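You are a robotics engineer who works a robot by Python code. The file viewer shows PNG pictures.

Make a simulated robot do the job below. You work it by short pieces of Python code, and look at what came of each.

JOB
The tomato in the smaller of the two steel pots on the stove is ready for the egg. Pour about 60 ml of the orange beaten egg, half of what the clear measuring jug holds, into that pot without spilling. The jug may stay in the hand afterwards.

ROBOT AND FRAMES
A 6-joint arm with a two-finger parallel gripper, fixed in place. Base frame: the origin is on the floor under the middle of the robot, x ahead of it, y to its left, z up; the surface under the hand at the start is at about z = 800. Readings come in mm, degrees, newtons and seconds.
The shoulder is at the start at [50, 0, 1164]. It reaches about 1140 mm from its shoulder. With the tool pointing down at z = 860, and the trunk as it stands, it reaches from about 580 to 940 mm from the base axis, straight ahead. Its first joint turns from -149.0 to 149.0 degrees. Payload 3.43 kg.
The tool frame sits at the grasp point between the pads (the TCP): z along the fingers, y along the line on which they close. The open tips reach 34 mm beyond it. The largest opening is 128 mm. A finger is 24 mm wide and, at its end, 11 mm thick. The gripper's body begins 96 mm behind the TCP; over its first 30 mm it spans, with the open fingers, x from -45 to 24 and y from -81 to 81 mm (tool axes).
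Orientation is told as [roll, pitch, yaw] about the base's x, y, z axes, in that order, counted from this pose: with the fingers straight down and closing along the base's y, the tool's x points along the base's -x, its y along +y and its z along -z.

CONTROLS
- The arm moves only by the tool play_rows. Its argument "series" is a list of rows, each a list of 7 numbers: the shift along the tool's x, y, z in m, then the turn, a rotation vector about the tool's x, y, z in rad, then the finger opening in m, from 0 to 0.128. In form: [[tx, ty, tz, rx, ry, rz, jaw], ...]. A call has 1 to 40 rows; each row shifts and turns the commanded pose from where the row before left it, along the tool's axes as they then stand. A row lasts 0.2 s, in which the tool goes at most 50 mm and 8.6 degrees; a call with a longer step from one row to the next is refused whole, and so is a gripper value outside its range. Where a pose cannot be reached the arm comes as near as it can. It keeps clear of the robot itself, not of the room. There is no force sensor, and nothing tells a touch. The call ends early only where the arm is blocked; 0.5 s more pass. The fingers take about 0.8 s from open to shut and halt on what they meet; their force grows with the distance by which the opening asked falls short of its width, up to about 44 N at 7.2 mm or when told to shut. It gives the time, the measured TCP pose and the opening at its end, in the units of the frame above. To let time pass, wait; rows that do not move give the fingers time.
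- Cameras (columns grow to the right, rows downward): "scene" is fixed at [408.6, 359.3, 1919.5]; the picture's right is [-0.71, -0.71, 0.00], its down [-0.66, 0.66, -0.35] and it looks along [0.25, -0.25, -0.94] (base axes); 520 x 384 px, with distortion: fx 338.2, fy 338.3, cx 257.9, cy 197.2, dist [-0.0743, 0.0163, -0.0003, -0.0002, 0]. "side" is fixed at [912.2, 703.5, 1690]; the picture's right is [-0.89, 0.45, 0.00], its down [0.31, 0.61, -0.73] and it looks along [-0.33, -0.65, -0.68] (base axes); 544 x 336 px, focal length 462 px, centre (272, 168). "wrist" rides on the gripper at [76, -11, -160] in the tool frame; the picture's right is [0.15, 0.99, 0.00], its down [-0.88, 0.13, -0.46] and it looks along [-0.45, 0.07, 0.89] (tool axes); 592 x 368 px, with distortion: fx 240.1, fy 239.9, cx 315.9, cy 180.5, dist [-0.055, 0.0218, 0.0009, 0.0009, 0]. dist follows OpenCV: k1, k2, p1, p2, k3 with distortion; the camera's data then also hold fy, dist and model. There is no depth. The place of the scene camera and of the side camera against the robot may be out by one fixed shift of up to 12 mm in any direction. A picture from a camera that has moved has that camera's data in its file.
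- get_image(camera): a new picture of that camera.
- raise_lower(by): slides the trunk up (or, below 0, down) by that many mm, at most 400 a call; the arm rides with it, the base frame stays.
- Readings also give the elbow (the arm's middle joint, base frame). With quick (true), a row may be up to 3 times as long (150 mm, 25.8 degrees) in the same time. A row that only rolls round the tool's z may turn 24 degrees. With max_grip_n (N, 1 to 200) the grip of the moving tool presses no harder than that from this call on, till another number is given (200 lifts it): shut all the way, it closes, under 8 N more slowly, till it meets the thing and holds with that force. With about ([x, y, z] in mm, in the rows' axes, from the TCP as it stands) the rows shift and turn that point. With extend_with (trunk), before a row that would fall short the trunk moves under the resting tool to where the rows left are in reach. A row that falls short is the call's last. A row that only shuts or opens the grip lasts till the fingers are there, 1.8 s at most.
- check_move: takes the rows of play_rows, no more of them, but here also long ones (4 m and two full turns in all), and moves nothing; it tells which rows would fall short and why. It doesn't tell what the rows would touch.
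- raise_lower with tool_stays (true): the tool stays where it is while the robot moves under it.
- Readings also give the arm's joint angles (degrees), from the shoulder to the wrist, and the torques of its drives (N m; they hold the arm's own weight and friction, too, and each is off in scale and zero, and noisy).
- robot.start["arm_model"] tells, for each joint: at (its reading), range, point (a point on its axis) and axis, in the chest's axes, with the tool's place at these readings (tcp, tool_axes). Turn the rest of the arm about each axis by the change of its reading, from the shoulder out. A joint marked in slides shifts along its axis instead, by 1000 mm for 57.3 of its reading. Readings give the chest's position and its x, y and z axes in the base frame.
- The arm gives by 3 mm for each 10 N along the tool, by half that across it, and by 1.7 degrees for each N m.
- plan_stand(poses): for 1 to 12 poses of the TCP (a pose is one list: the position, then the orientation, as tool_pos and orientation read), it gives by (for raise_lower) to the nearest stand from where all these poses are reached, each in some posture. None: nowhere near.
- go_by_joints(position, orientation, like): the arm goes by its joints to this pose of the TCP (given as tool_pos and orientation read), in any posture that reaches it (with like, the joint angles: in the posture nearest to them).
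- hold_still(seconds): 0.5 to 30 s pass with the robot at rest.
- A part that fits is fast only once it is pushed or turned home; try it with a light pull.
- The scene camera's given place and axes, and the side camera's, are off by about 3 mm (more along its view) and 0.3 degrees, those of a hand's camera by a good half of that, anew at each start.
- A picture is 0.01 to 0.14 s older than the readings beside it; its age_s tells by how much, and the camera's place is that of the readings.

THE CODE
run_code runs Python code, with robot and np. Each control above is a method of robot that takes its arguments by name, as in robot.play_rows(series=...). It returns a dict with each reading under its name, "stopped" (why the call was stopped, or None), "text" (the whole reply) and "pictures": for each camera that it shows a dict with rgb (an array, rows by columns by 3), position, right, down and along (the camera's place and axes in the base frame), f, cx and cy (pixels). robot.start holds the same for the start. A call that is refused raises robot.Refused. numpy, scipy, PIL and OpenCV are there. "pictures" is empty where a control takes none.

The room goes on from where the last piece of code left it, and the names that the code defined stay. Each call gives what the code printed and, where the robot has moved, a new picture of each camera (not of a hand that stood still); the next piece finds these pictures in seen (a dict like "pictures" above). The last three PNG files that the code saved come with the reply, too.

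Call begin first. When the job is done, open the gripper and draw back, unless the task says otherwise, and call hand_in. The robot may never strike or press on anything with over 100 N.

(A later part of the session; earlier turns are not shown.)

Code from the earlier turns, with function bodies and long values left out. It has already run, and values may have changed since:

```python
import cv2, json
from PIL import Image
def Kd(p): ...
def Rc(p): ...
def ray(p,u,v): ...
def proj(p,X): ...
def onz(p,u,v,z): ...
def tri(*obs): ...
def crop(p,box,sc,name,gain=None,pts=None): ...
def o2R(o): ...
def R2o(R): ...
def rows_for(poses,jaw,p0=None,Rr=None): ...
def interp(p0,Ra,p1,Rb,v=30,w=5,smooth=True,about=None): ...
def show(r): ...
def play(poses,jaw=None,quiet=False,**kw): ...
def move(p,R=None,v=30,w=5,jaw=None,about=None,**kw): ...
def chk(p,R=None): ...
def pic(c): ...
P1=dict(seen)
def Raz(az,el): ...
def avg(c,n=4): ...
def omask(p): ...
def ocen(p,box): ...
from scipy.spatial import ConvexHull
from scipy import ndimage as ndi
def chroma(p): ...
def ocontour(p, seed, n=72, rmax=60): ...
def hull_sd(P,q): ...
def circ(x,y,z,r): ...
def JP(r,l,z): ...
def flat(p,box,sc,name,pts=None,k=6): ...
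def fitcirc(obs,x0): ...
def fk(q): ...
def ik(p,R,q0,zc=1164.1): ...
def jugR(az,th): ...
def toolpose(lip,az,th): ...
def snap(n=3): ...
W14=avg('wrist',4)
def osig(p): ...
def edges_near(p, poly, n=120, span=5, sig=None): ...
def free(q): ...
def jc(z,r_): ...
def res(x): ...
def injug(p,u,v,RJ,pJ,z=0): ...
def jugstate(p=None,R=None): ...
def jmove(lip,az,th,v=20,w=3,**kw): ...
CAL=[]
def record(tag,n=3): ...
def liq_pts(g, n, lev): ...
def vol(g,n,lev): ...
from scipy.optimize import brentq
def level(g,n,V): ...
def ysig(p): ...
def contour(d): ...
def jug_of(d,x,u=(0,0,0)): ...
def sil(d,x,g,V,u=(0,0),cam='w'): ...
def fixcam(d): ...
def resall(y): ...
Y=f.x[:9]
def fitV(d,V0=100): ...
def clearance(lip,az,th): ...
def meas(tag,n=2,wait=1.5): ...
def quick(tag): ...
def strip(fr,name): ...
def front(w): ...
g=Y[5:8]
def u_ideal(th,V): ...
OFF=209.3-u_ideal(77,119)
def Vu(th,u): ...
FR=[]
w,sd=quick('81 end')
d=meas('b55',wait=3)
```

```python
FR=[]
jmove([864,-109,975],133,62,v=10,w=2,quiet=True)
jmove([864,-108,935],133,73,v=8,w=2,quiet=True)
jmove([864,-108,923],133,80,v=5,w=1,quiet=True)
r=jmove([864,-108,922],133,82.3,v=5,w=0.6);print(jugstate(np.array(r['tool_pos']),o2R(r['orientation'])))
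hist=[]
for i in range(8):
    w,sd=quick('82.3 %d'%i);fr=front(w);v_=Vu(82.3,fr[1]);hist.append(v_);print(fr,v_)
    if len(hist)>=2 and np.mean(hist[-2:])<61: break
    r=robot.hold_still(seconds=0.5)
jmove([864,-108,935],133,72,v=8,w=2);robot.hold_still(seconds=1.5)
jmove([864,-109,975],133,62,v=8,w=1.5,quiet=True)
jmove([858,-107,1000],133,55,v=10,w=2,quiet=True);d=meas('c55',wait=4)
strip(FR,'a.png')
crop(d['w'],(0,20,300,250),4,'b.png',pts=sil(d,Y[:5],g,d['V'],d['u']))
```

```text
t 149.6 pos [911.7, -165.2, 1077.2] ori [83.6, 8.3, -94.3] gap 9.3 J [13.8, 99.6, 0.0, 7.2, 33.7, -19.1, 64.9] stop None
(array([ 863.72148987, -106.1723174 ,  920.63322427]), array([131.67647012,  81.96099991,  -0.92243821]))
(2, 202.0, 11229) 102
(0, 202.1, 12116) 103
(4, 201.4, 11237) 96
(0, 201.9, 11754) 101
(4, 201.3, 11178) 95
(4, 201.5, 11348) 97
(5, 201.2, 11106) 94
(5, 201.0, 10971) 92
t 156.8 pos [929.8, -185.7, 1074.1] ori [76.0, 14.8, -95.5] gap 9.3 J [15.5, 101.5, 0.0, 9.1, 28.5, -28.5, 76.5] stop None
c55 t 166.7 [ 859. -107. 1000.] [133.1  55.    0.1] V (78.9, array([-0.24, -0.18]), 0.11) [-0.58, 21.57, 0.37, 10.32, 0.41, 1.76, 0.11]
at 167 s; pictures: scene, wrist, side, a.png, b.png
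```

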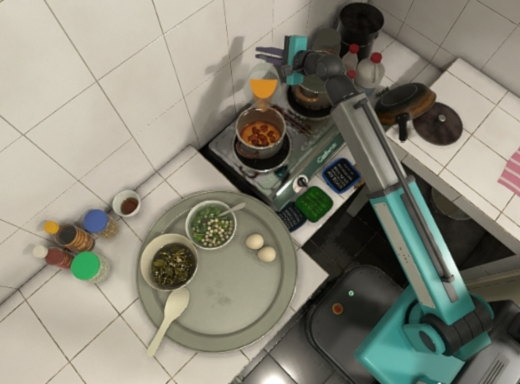

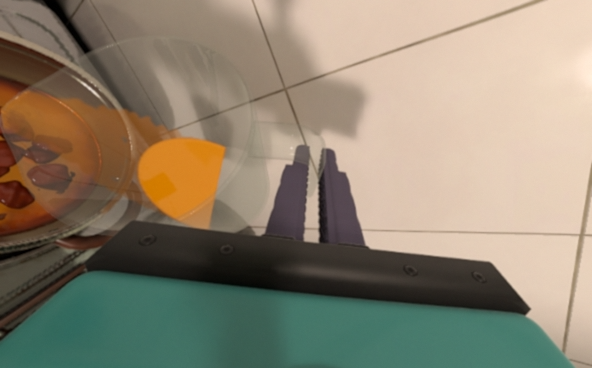

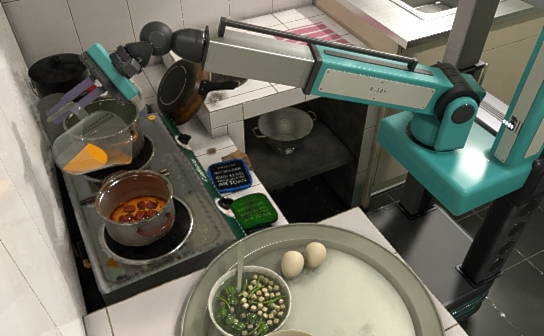

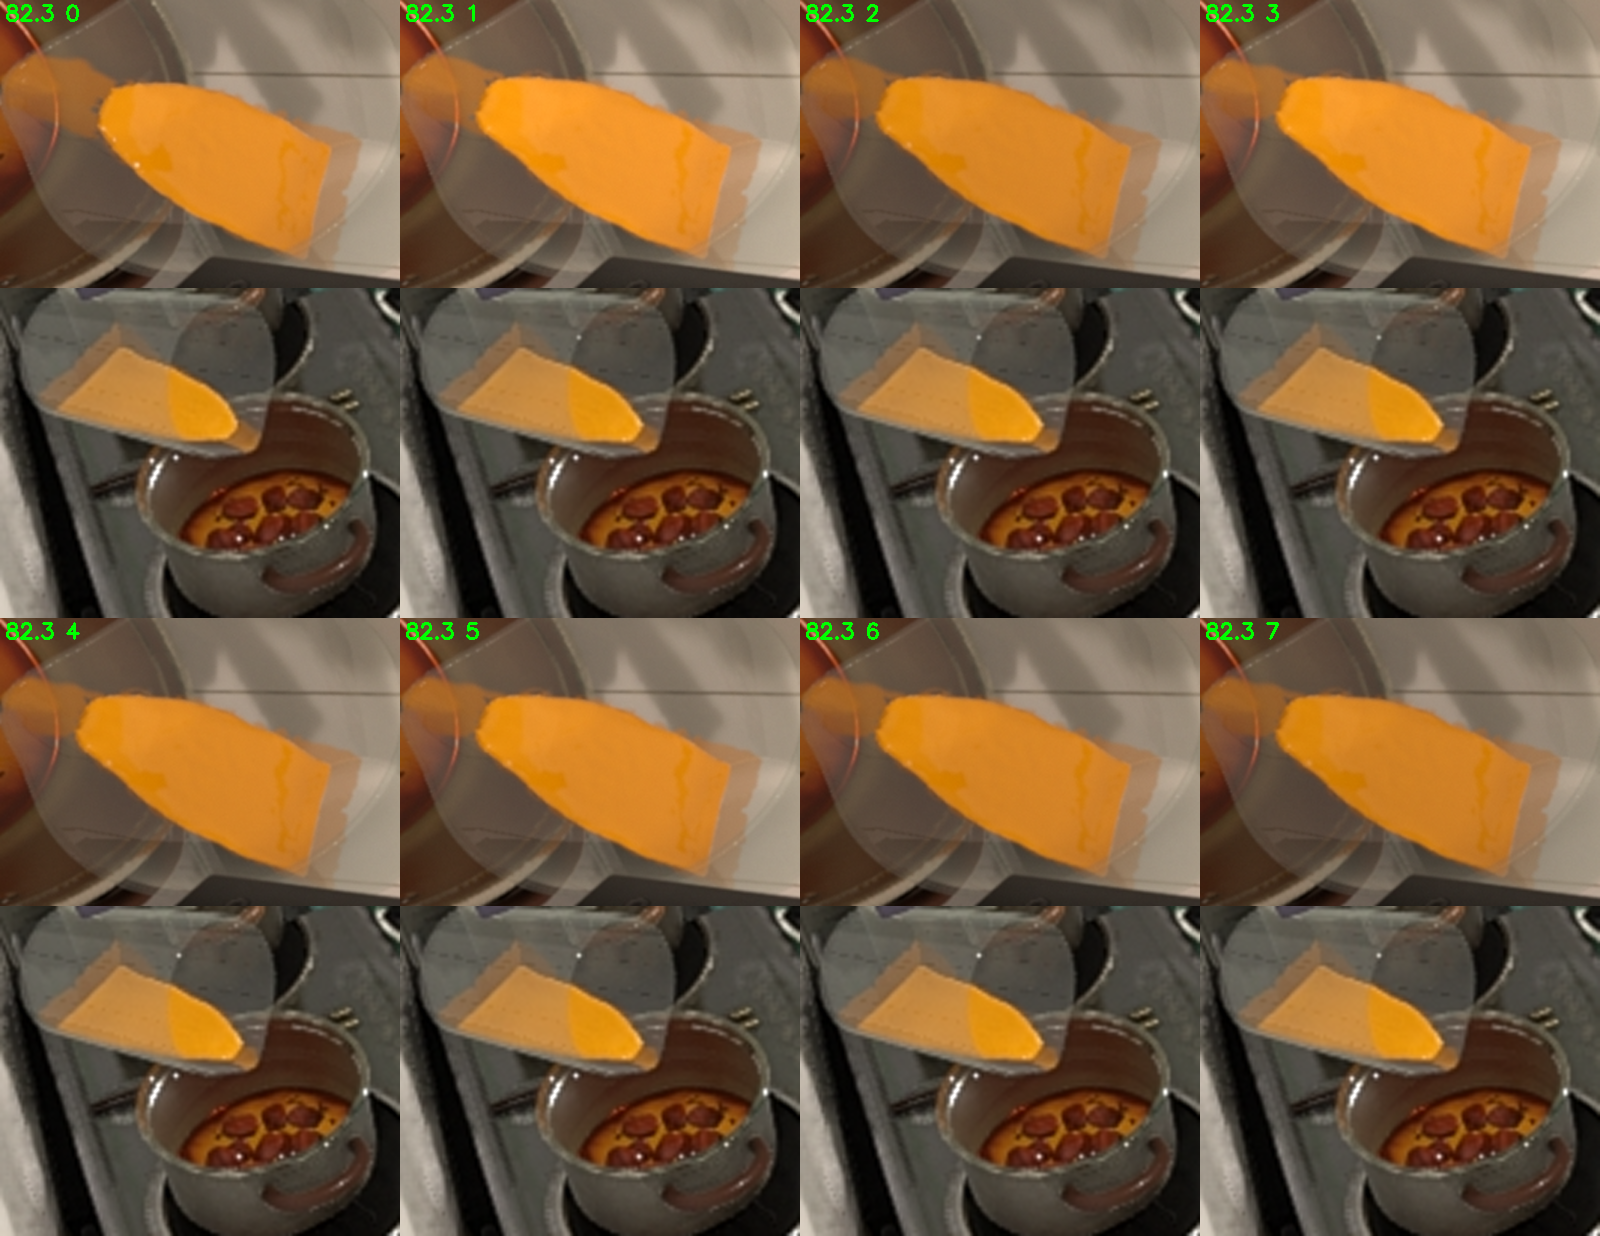

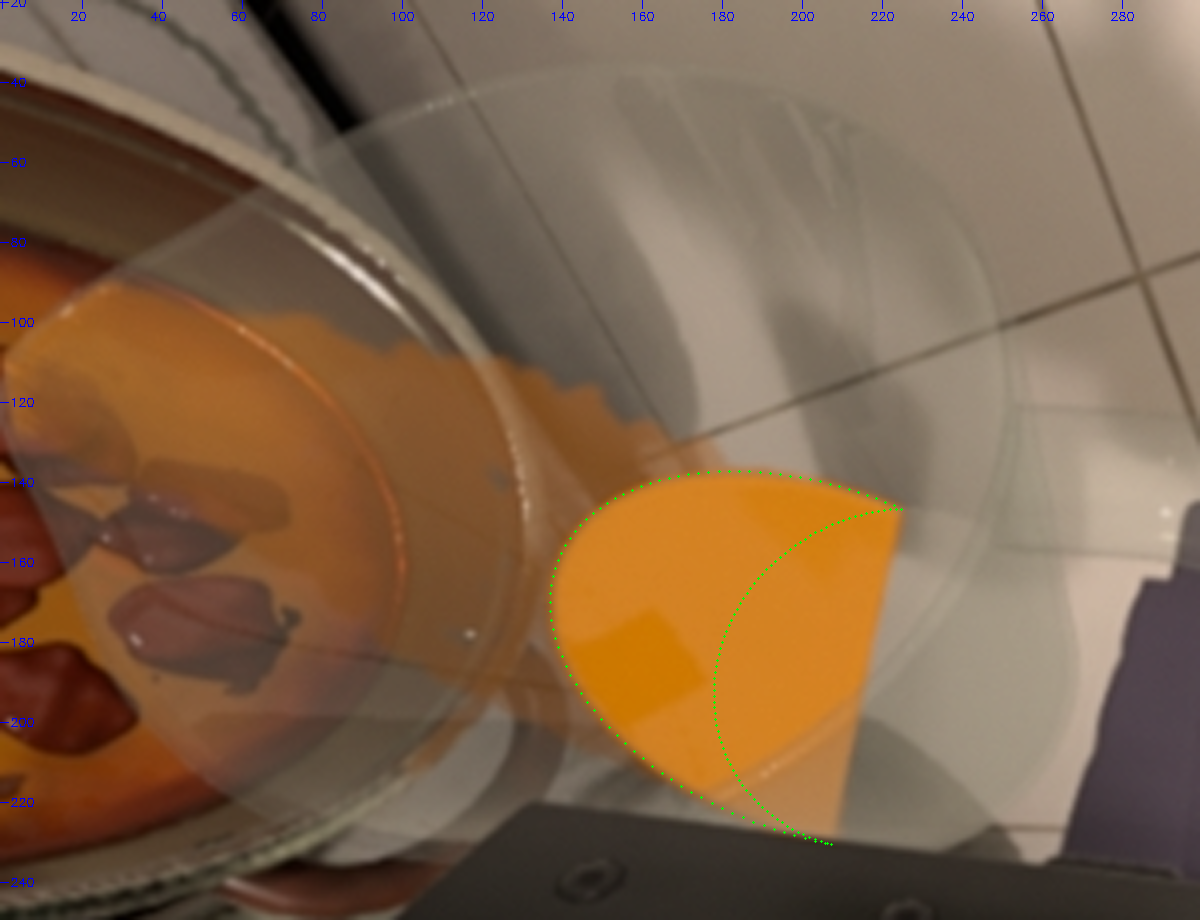

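```python
def front2(w):
    a=ndi.uniform_filter(w['rgb'][...,0].astype(float),3)
    us=np.arange(2,130);vs=107+us*0.36
    f=ndi.map_coordinates(a,[vs,us],order=1);ref=np.median(f[-25:])
    bad=np.nonzero(f<0.88*ref)[0]
    return (int(us[bad.max()]) if len(bad) else 0),int(ref)
print([front2(w) for t_,w,sd in FR])
FR=[]
jmove([864,-109,975],133,62,v=10,w=2,quiet=True)
jmove([864,-108,935],133,73,v=8,w=2,quiet=True)
jmove([864,-108,923],133,80,v=5,w=1,quiet=True)
def ang(r): return round(float(jugstate(np.array(r['tool_pos']),o2R(r['orientation']))[1][1]),2)
th=82.4;go=False
while th<85.1 and not go:
    r=jmove([864,-108,922],133,th,v=5,w=0.6,quiet=True)
    for i in range(2):
        w,sd=quick('%.1f %d'%(th,i));f2=front2(w);print(round(th,1),ang(r),r['clock'],f2,front(w)[1])
        if f2[0]<14: go=True;break
        r=robot.hold_still(seconds=0.5)
    if not go: th+=0.5
if th>82.7: r=jmove([864,-108,922],133,82.7,v=5,w=0.6,quiet=True)
hist=[]
for i in range(7):
    w,sd=quick('run %d'%i);fr=front(w);v_=Vu(ang(r),fr[1]);hist.append(v_);print(ang(r),r['clock'],front2(w),fr[1],v_)
    if len(hist)>=2 and np.mean(hist[-2:])<63: break
    r=robot.hold_still(seconds=0.5)
jmove([864,-108,935],133,72,v=8,w=2);robot.hold_still(seconds=1.5)
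jmove([864,-109,975],133,62,v=8,w=1.5,quiet=True)
jmove([858,-107,1000],133,55,v=10,w=2,quiet=True);d=meas('d55',wait=4)
strip(FR[-12:],'a.png')
crop(d['w'],(0,20,300,250),4,'b.png',pts=sil(d,Y[:5],g,d['V'],d['u']))
```

```text
[(62, 228), (50, 240), (50, 216), (50, 234), (50, 214), (50, 219), (50, 211), (50, 206)]
82.4 82.17 175.2 (62, 226) 201.3
82.4 82.1 176.1 (50, 222) 200.8
82.9 82.59 177.7 (27, 229) 200.5
82.9 82.59 178.6 (11, 230) 200.3
82.59 179.3 (0, 206) 199.5 79
82.59 180.2 (0, 203) 199.3 77
82.59 181.0 (0, 212) 199.6 80
82.59 181.9 (0, 228) 200.0 85
82.59 182.6 (0, 213) 199.6 80
82.59 183.1 (0, 221) 199.8 82
82.59 183.6 (0, 234) 200.1 86
t 186.3 pos [931.5, -185.2, 1073.9] ori [76.0, 15.0, -95.5] gap 9.3 J [15.5, 101.4, 0.0, 9.1, 29.0, -28.2, 76.3] stop None
d55 t 196.3 [ 859. -108.  997.] [133.5  55.1   0.5] V (72.5, array([-0.04, -0.71]), 0.11) [-0.7, 21.18, 0.3, 9.72, 0.41, 1.81, 0.06]
at 197 s; pictures: scene, wrist, side, a.png, b.png
```

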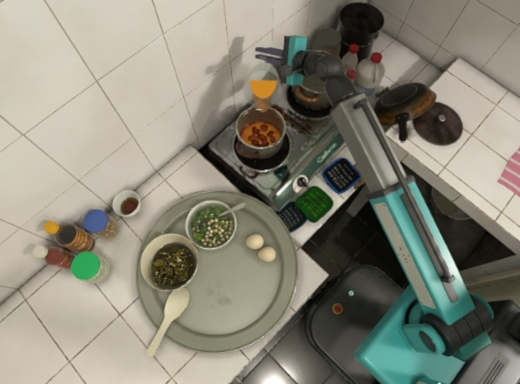

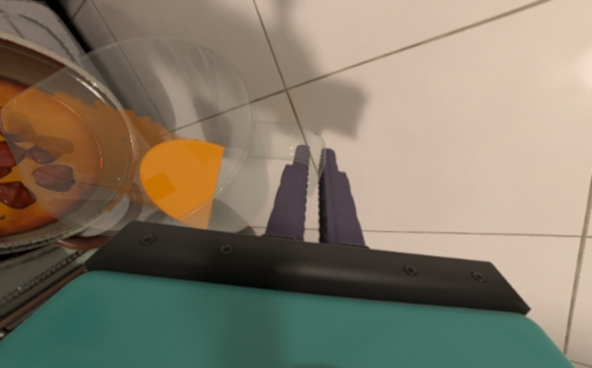

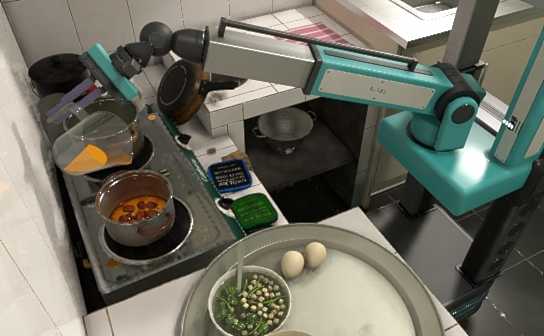

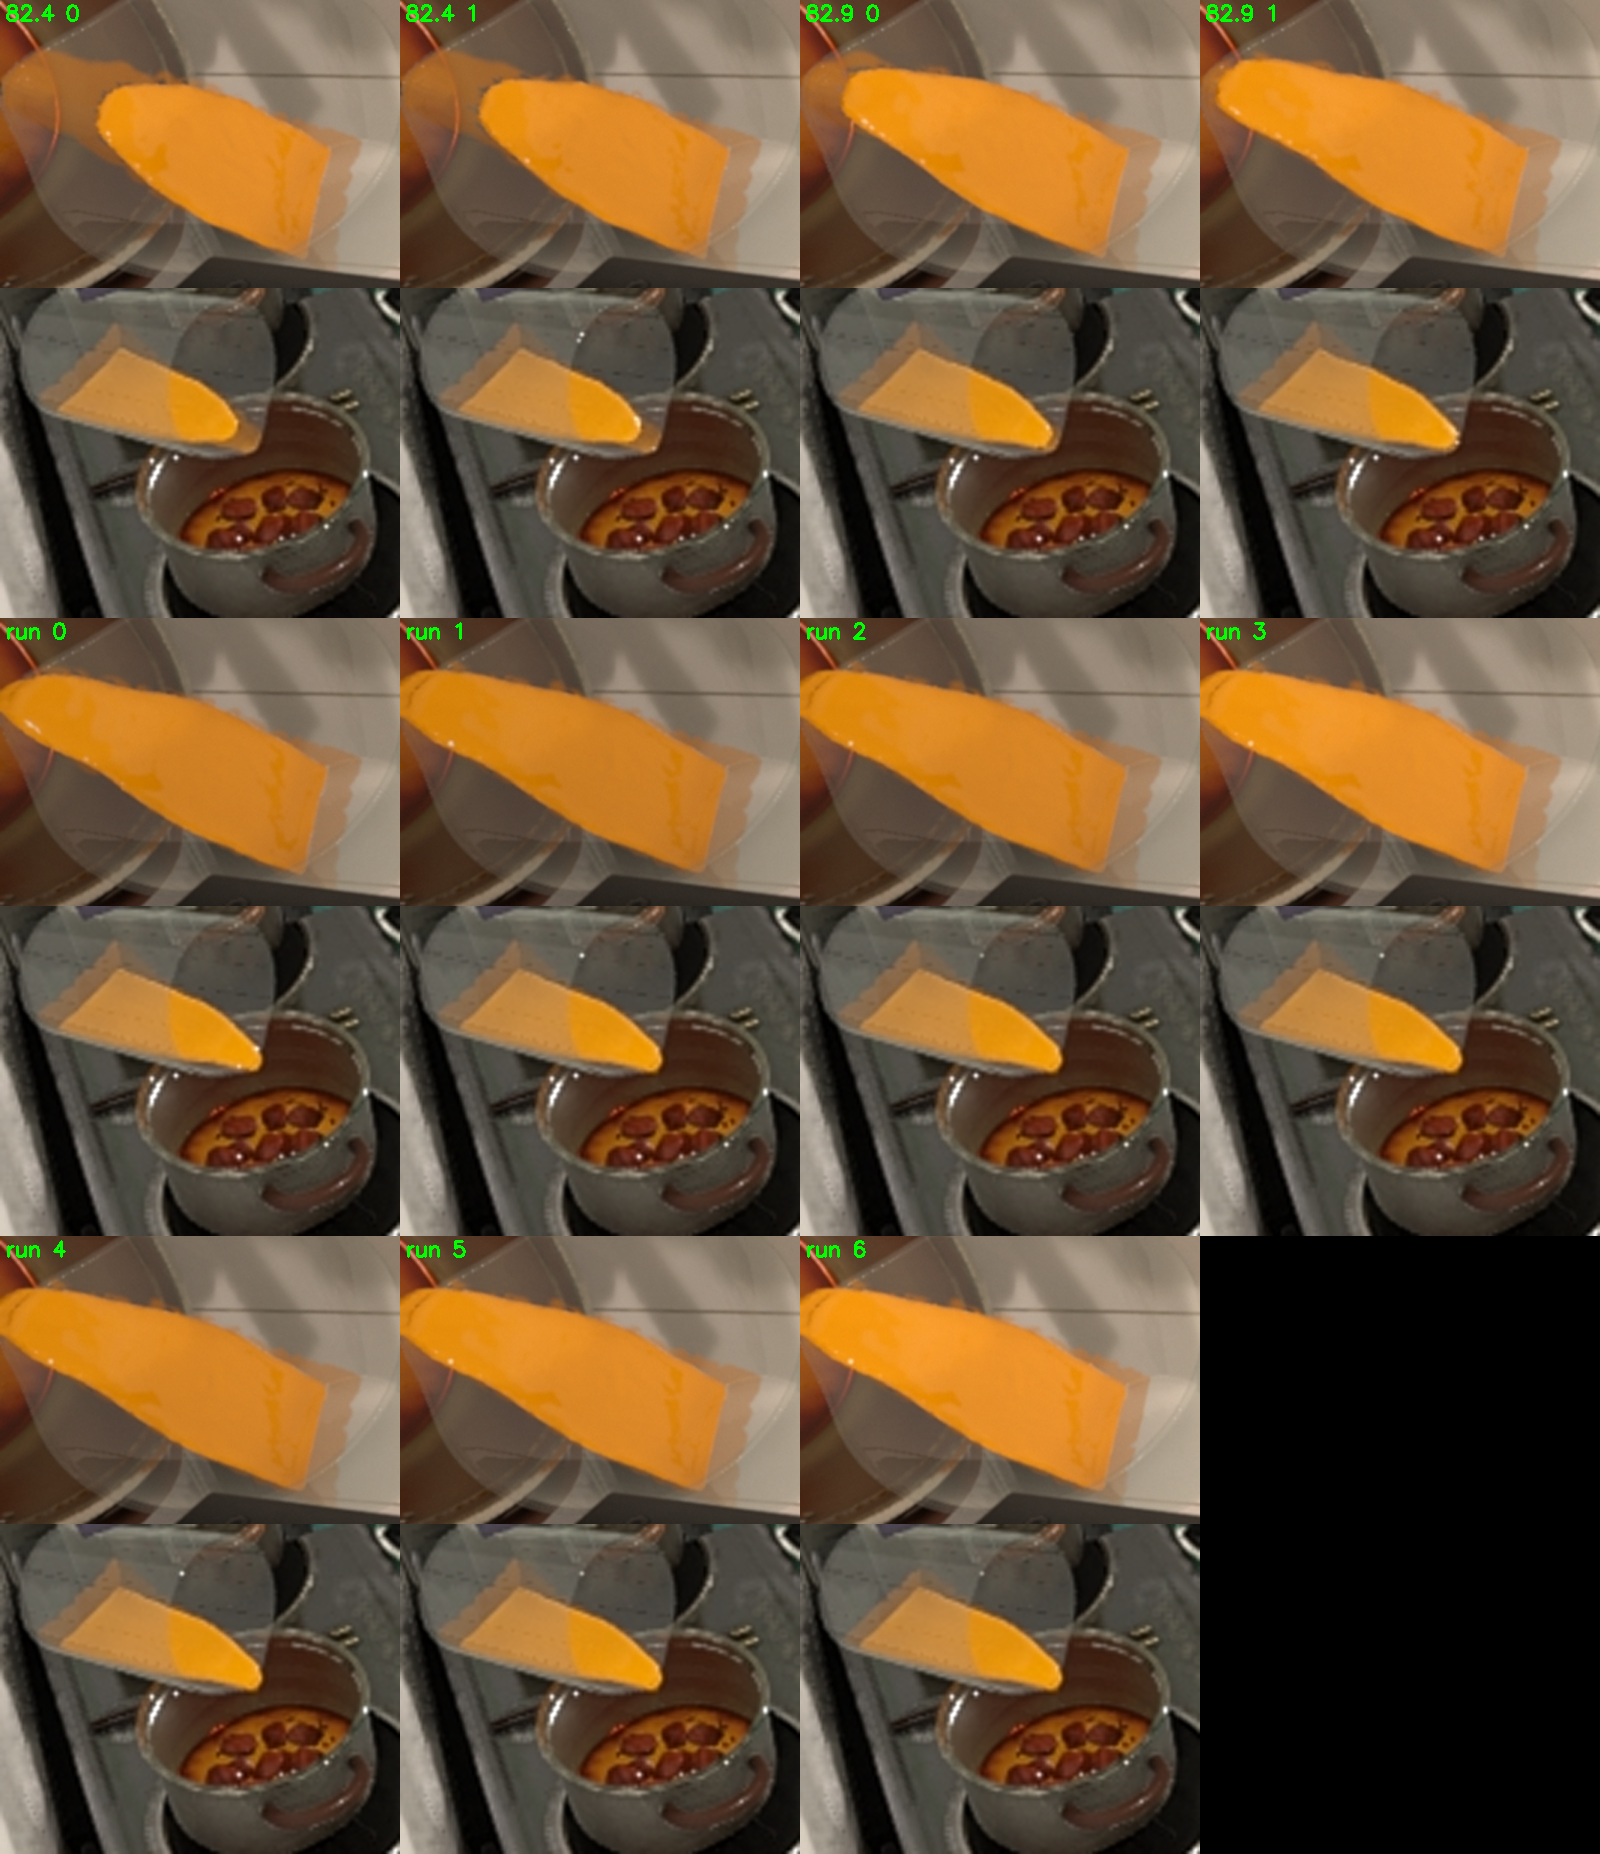

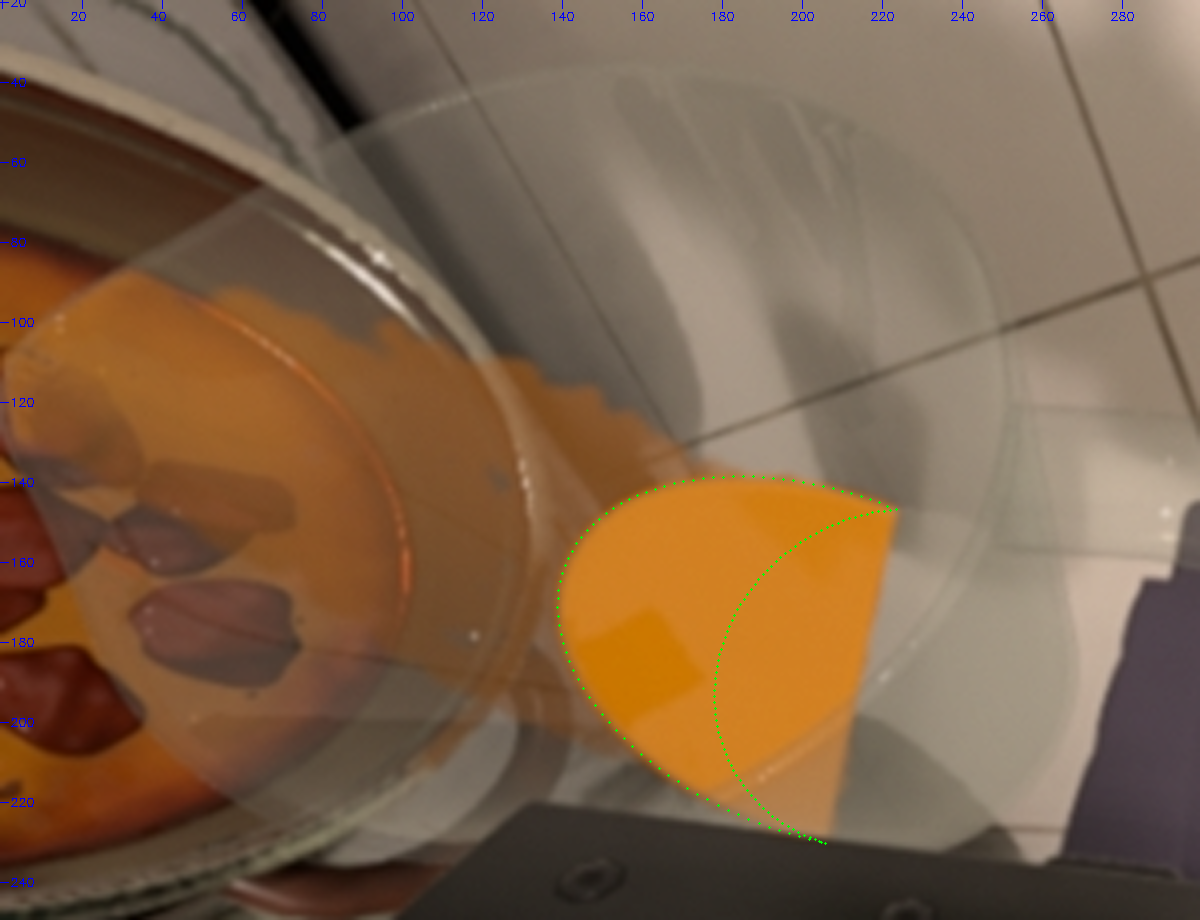

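```python
d=meas('d55b',wait=12)
jmove([850,-105,1030],133,45,v=10,w=2,quiet=True);d=meas('d45',wait=8)
d=meas('d45b',wait=10)
crop(d['w'],(0,20,300,250),4,'a.png',pts=sil(d,Y[:5],g,d['V'],d['u']))
sel=[c for c in CAL if c['tag'] in (55,'b55','c55','d55','d55b')]
Image.fromarray(np.hstack([cv2.resize(c['side']['rgb'][130:290,50:200],None,fx=2.6,fy=2.6,interpolation=cv2.INTER_CUBIC) for c in sel])).save('b.png')
Image.fromarray(np.hstack([cv2.resize(c['w']['rgb'][30:250,0:150],None,fx=2.6,fy=2.6,interpolation=cv2.INTER_CUBIC) for c in sel])).save('c.png')
```

```text
d55b t 211.5 [ 859. -108.  997.] [133.5  55.1   0.5] V (72.6, array([-0.02, -0.83]), 0.14) [-0.83, 21.42, 0.37, 9.78, 0.4, 1.76, 0.08]
d45 t 221.6 [ 851. -104. 1027.] [132.8  45.2  -0.1] V (72.5, array([-0.15, -0.61]), 0.19) [-0.59, 22.09, 0.74, 10.62, 0.53, 1.6, 0.04]
d45b t 231.6 [ 851. -104. 1027.] [132.8  45.2  -0.1] V (72.4, array([-0.17, -0.68]), 0.18) [-0.28, 21.22, 0.37, 9.97, 0.53, 1.63, 0.11]
at 232 s; pictures: scene, wrist, side, a.png, b.png, c.png
```

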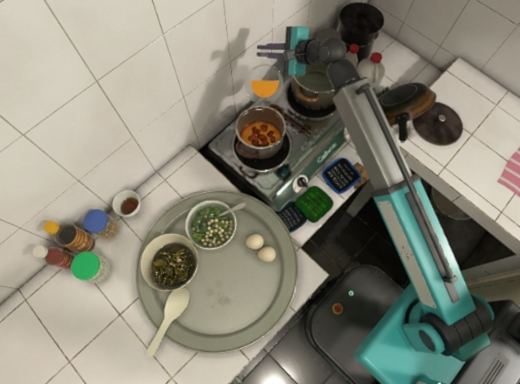

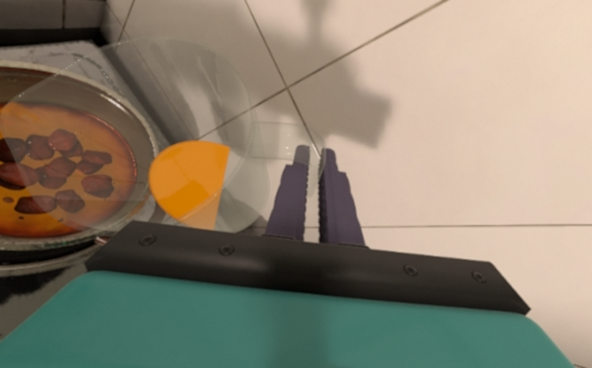

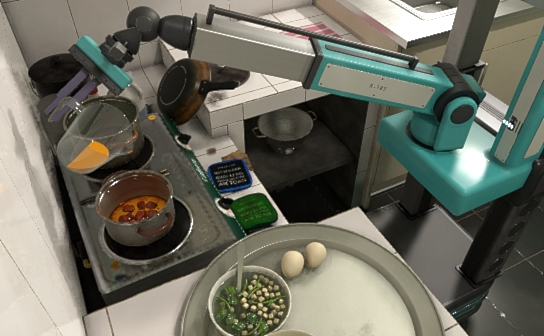

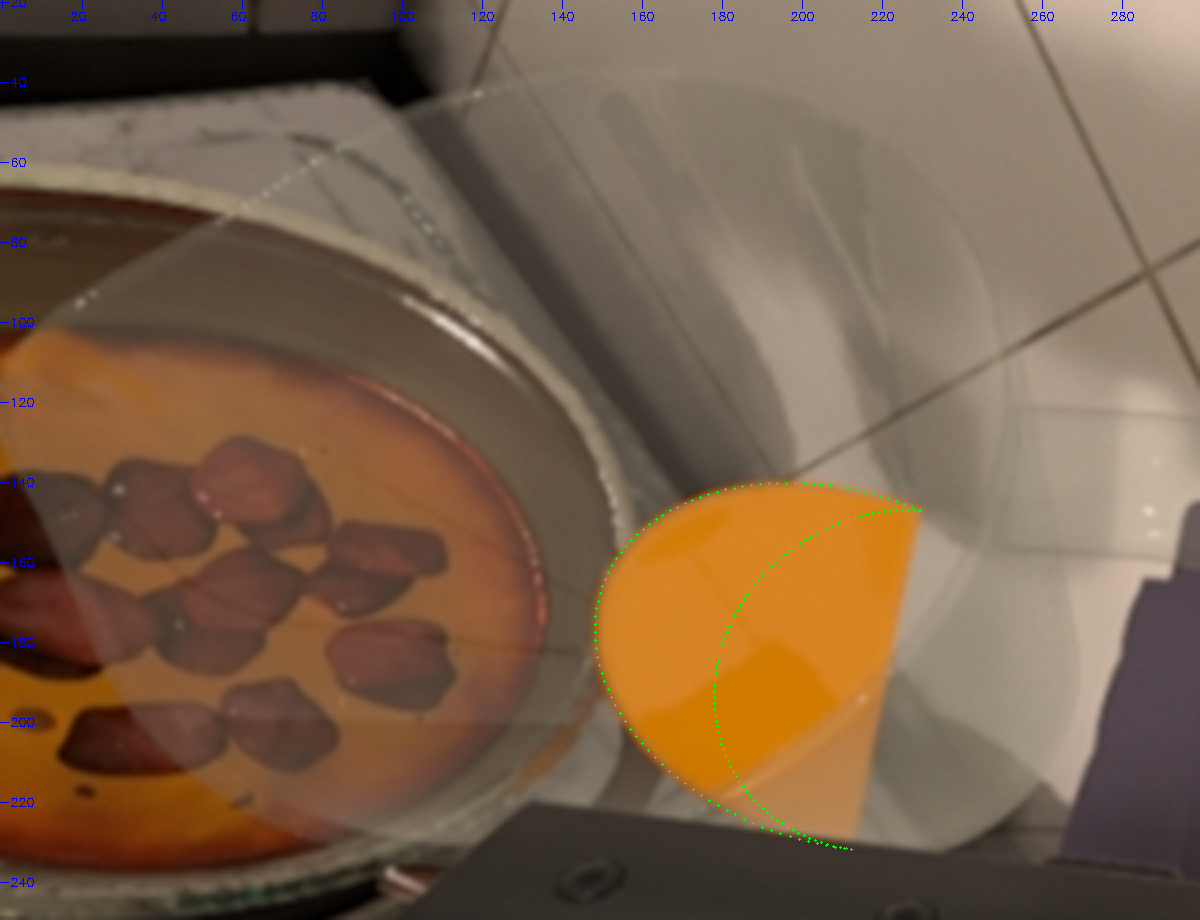

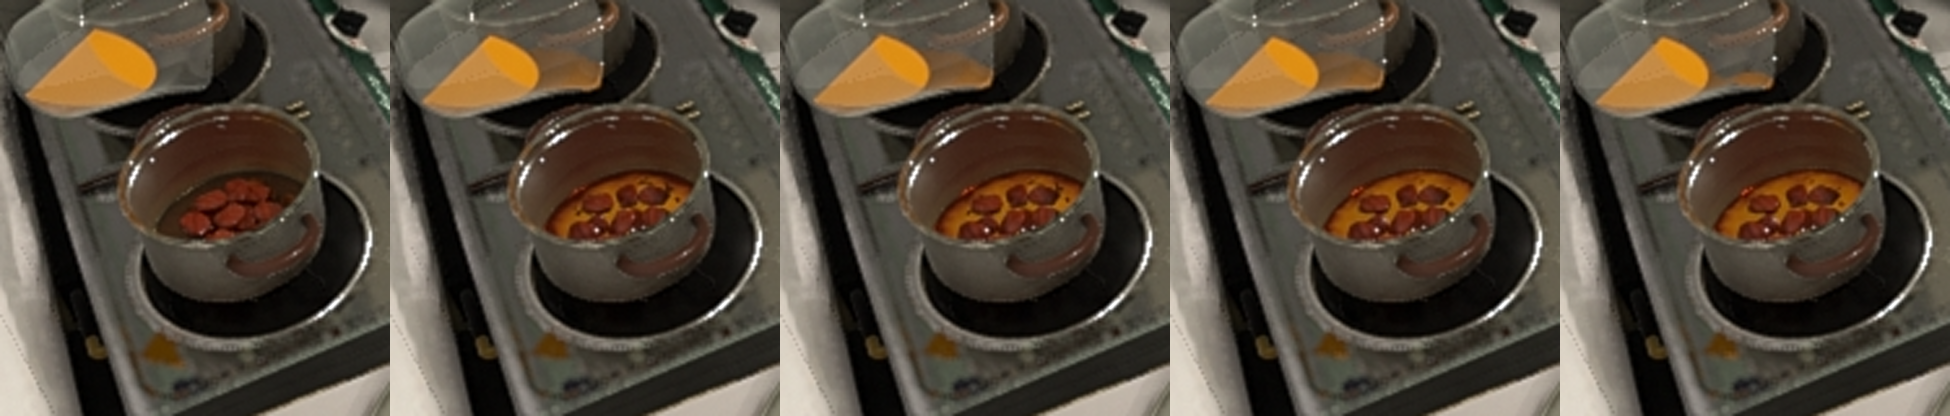

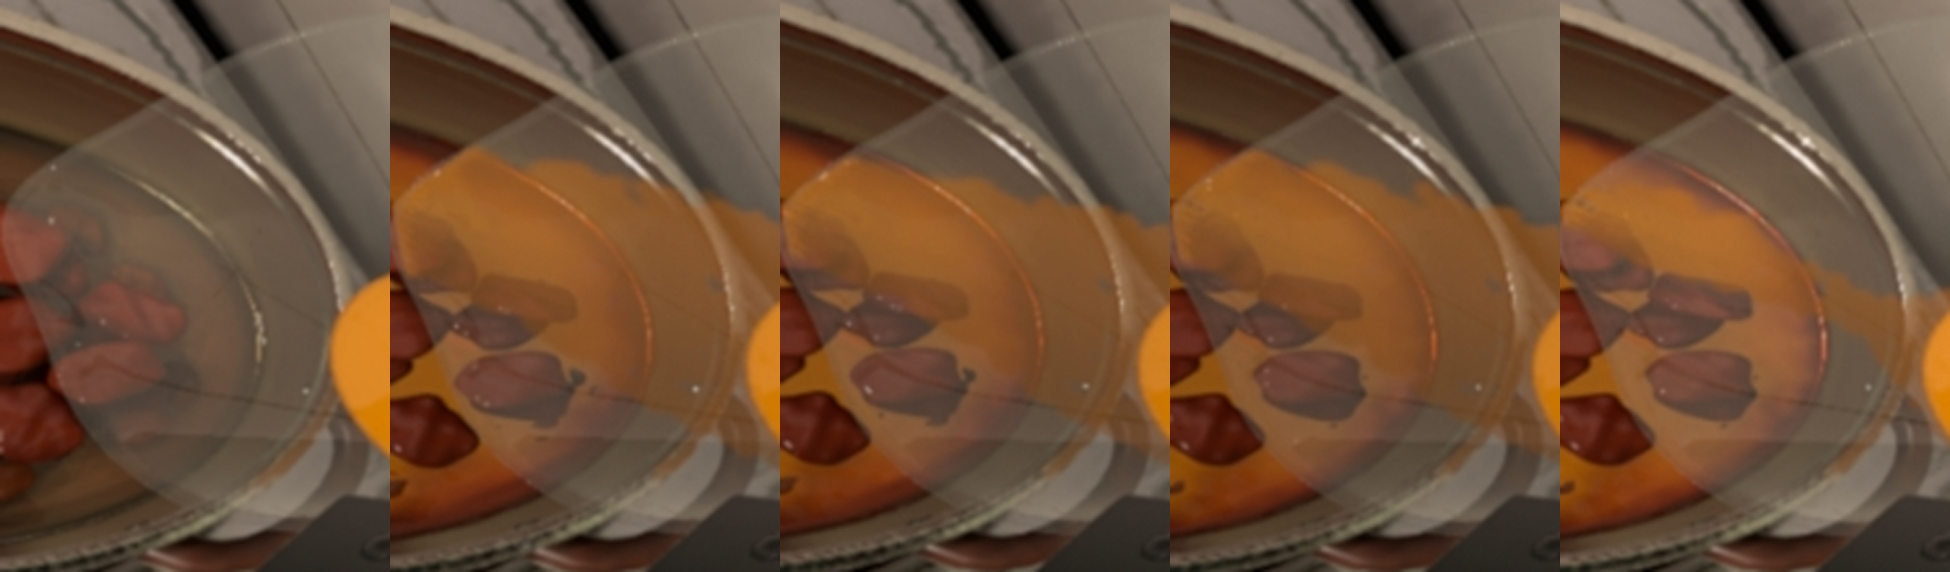

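```python
def uline(w):
    a=w['rgb'].astype(float);c=a[...,0]-a[...,2];out=[]
    for v in range(160,192,2):
        f=c[v-1:v+2,180:225].mean(0);gr=-ndi.gaussian_filter1d(f,1.0,order=1);i=int(np.argmax(gr[2:-2]))+2
        i2=i+0.5*(gr[i-1]-gr[i+1])/(gr[i-1]-2*gr[i]+gr[i+1]);out.append(180+i2+(v-175)*0.19)
    return round(float(np.median(out)),2)
ref=[uline(w) for t_,w,sd in FR];print(ref)
uref=np.mean(ref[-5:]);OFF2=uref-u_ideal(82.59,75)
tab={th:u_ideal(th,61)+OFF2 for th in (83,84,85)};print(uref,tab)
def utar(th): return np.interp(th,list(tab),list(tab.values()))
def stream(sd):
    a=sd['rgb'][191:197,130:143].astype(float);return round(float((a[...,1]-a[...,2]).max(1).mean()))
print([stream(sd) for t_,w,sd in FR])
FR=[]
jmove([864,-109,975],133,62,v=10,w=2,quiet=True)
jmove([864,-108,935],133,73,v=8,w=2,quiet=True)
jmove([864,-108,923],133,81,v=5,w=1,quiet=True)
done=False;hist=[];nflow=0
for th in (83.4,83.9,84.3):
    r=jmove([864,-108,922],133,th,v=5,w=0.6,quiet=True);a_=ang(r)
    for i in range(6):
        w,sd=quick('%.1f %d'%(th,i));u_=uline(w);f2=front2(w)[0];st=stream(sd);hist.append(u_-utar(a_));nflow+=st>35
        print(th,a_,f2,u_,round(hist[-1],2),st)
        if (len(hist)>1 and np.mean(hist[-2:])<0.25) or nflow>=7: done=True;break
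        if f2>14: robot.hold_still(seconds=0.5)
    if done: break
jmove([864,-108,935],133,72,v=8,w=2);robot.hold_still(seconds=1.5)
jmove([864,-109,975],133,62,v=8,w=1.5,quiet=True)
jmove([858,-107,1000],133,55,v=10,w=2,quiet=True);d=meas('e55',wait=4)
strip(FR[-12:],'a.png')
crop(d['w'],(0,20,300,250),4,'b.png',pts=sil(d,Y[:5],g,d['V'],d['u']))
```

```text
[199.64, 199.29, 198.67, 198.67, 198.35, 198.22, 198.3, 198.25, 198.27, 198.28, 198.27]
198.274 {83: np.float64(196.35783795377478), 84: np.float64(195.26476075006914), 85: np.float64(194.15409804294512)}
[19, 18, 19, 19, 20, 23, 22, 22, 22, 22, 22]
83.4 83.37 55 198.25 2.3 20
83.4 83.37 45 198.13 2.18 20
83.4 83.37 45 198.1 2.15 20
83.4 83.37 45 198.12 2.17 20
83.4 83.37 45 198.14 2.19 20
83.4 83.37 45 198.13 2.18 19
83.9 83.93 22 197.47 2.13 20
83.9 83.93 0 197.2 1.86 20
83.9 83.93 0 197.24 1.9 20
83.9 83.93 0 197.24 1.9 20
83.9 83.93 0 197.24 1.9 20
83.9 83.93 0 197.21 1.87 20
84.3 84.21 0 196.64 1.61 66
84.3 84.21 0 196.43 1.4 30
84.3 84.21 0 196.05 1.02 26
84.3 84.21 0 196.19 1.16 23
84.3 84.21 0 195.79 0.76 39
84.3 84.21 0 195.26 0.23 65
t 251.2 pos [931.2, -185.1, 1073.2] ori [76.1, 14.8, -95.4] gap 9.3 J [15.5, 101.4, 0.0, 9.2, 29.0, -28.4, 76.0] stop None
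e55 t 261.2 [ 860. -107.  998.] [132.8  55.1  -0.1] V (61.3, array([-0.08, -0.98]), 0.11) [-0.78, 21.1, 0.31, 9.48, 0.44, 1.67, 0.09]
at 262 s; pictures: scene, wrist, side, a.png, b.png
```

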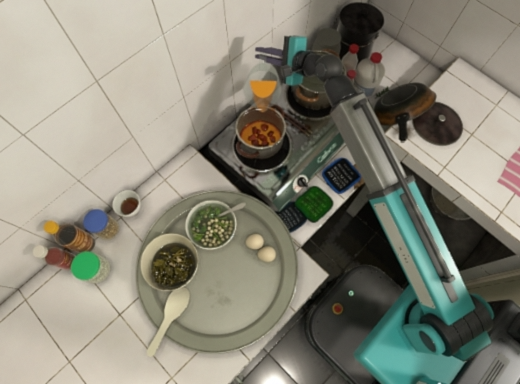

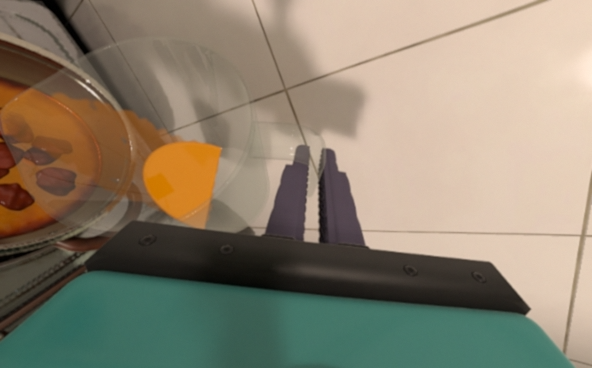

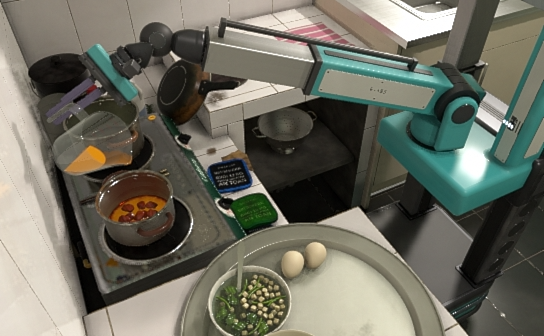

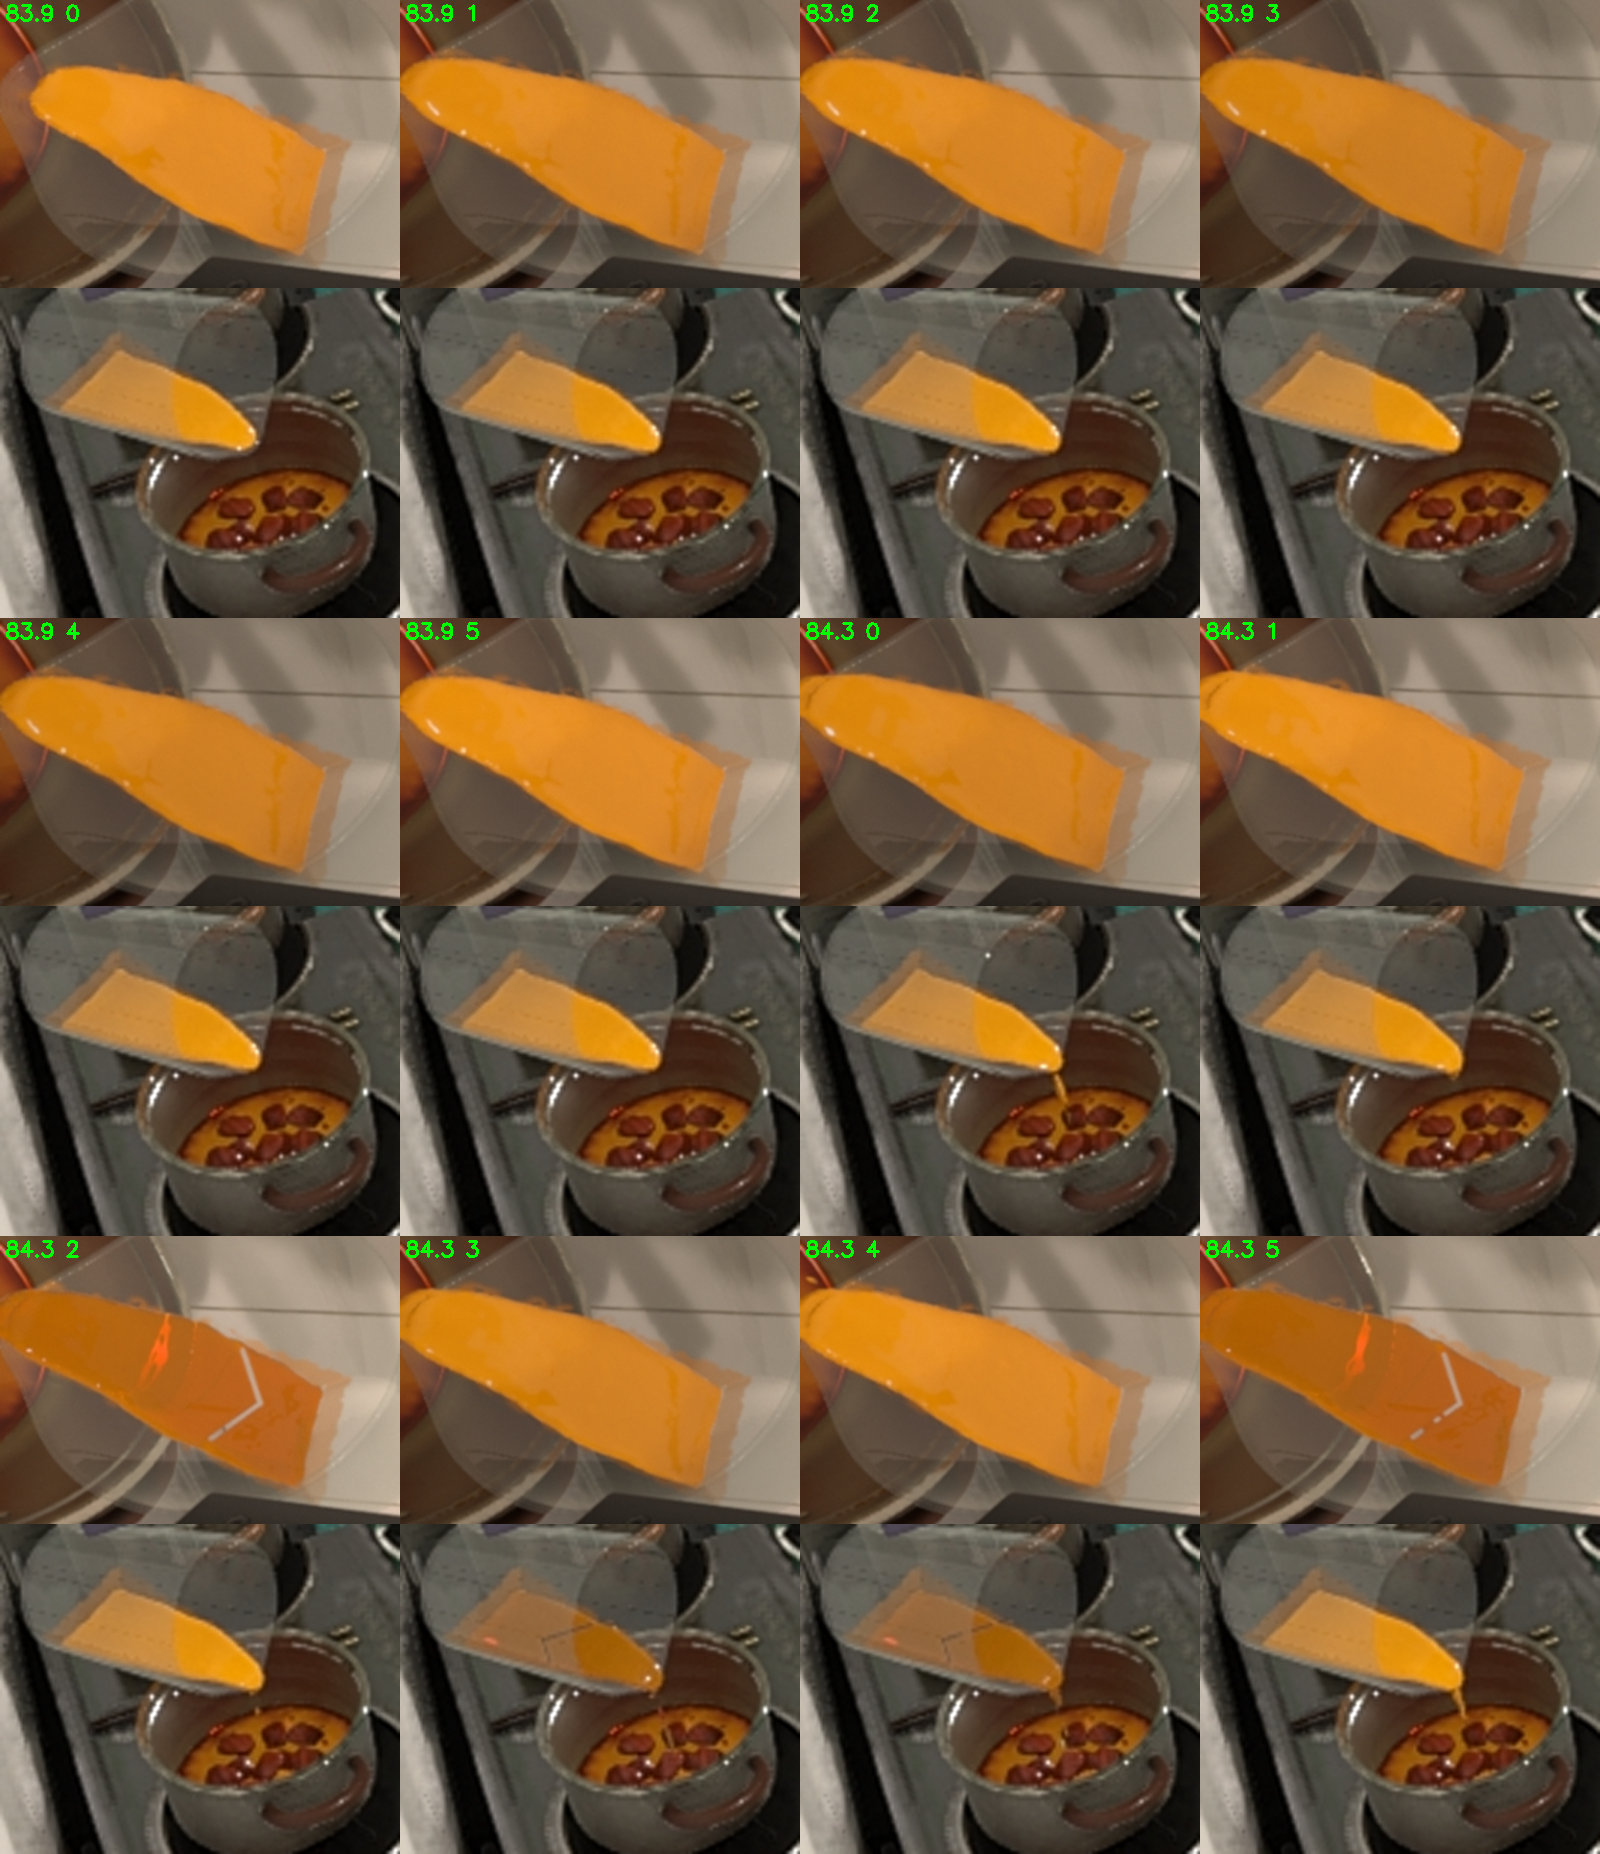

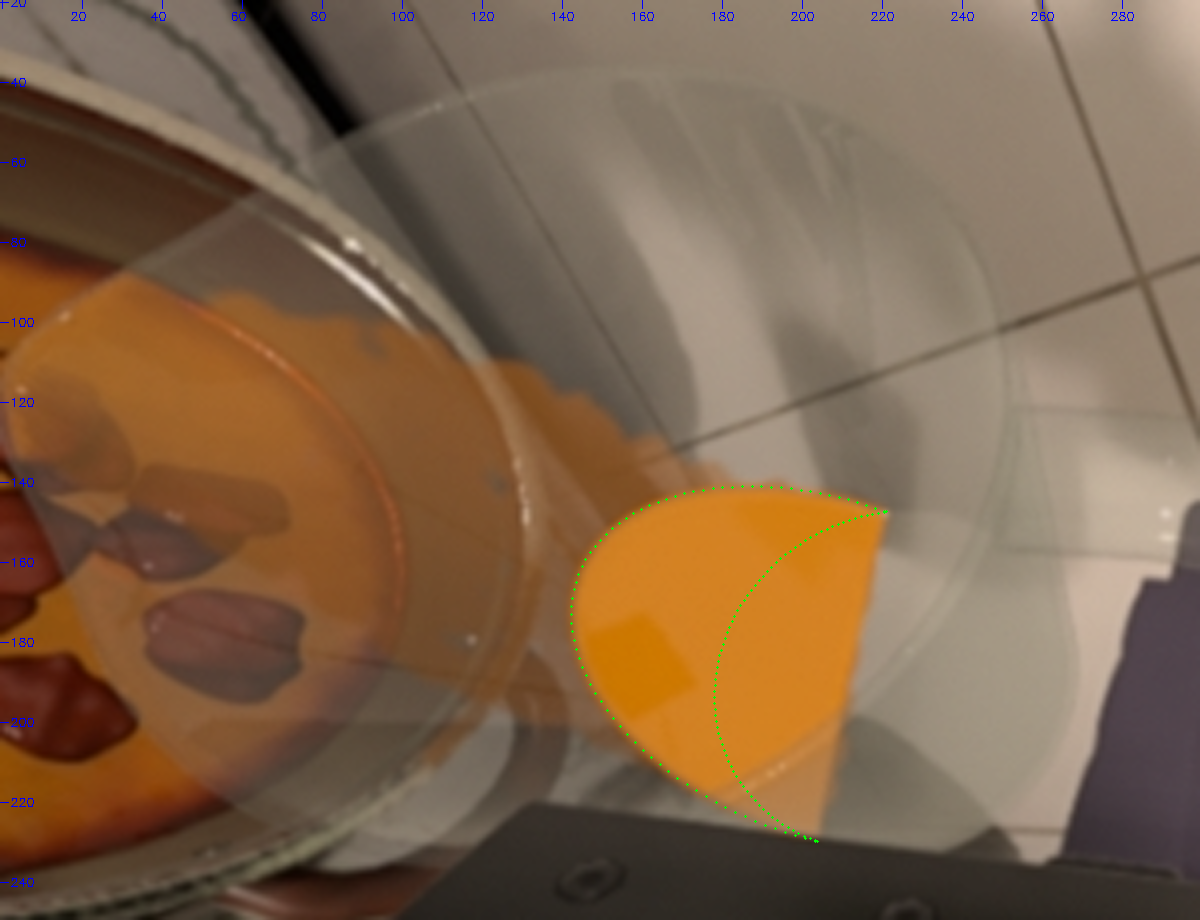

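```python
jmove([850,-105,1030],133,45,v=10,w=2,quiet=True);d=meas('e45',wait=6)
jmove([845,-100,1070],133,30,v=12,w=2,quiet=True);d=meas('e30',wait=3)
jmove([770,-60,1110],135,12,v=15,w=2,quiet=True);robot.hold_still(seconds=1);Wa=avg('wrist',2)
r=jmove([560,200,1120],178,0,v=18,w=2.5);r=robot.hold_still(seconds=2);show(r);print(jugstate(np.array(r['tool_pos']),o2R(r['orientation'])))
Sf=avg('scene',2);Df=avg('side',2)
crop(Wa,(0,0,400,260),3,'a.png')
Image.fromarray(np.hstack([cv2.resize(p['rgb'][40:220,190:380],None,fx=5,fy=5,interpolation=cv2.INTER_CUBIC) for p in (P1['scene'],Sf)])).save('b.png')
Image.fromarray(np.hstack([cv2.resize(p['rgb'][80:310,30:240],None,fx=4,fy=4,interpolation=cv2.INTER_CUBIC) for p in (P1['side'],Df)])).save('c.png')
```

```text
e45 t 272.5 [ 851. -104. 1026.] [133.1  45.2   0.3] V (60.7, array([-0.31, -0.59]), 0.26) [-0.62, 21.62, 0.65, 10.35, 0.48, 1.6, 0.13]
e30 t 278.9 [ 847. -100. 1066.] [132.9  30.3   0. ] V (61.4, array([-0.41, -0.42]), 0.16) [-0.58, 22.53, 0.32, 10.91, 0.69, 1.24, 0.17]
t 292.1 pos [727.6, 190.8, 1064.0] ori [-3.4, 43.6, -95.8] gap 9.3 J [-1.8, 110.0, 0.0, 11.4, 45.0, -102.5, 109.5] stop None
t 294.1 pos [727.3, 190.4, 1063.6] ori [-3.0, 43.6, -95.6] gap 9.3 J [-1.8, 110.0, 0.0, 11.3, 44.9, -102.3, 109.3] stop None
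(array([ 561.77930794,  200.5146786 , 1116.51458953]), array([177.9802444 ,   0.12848815,   0.00338846]))
at 294 s; pictures: scene, wrist, side, a.png, b.png, c.png
```

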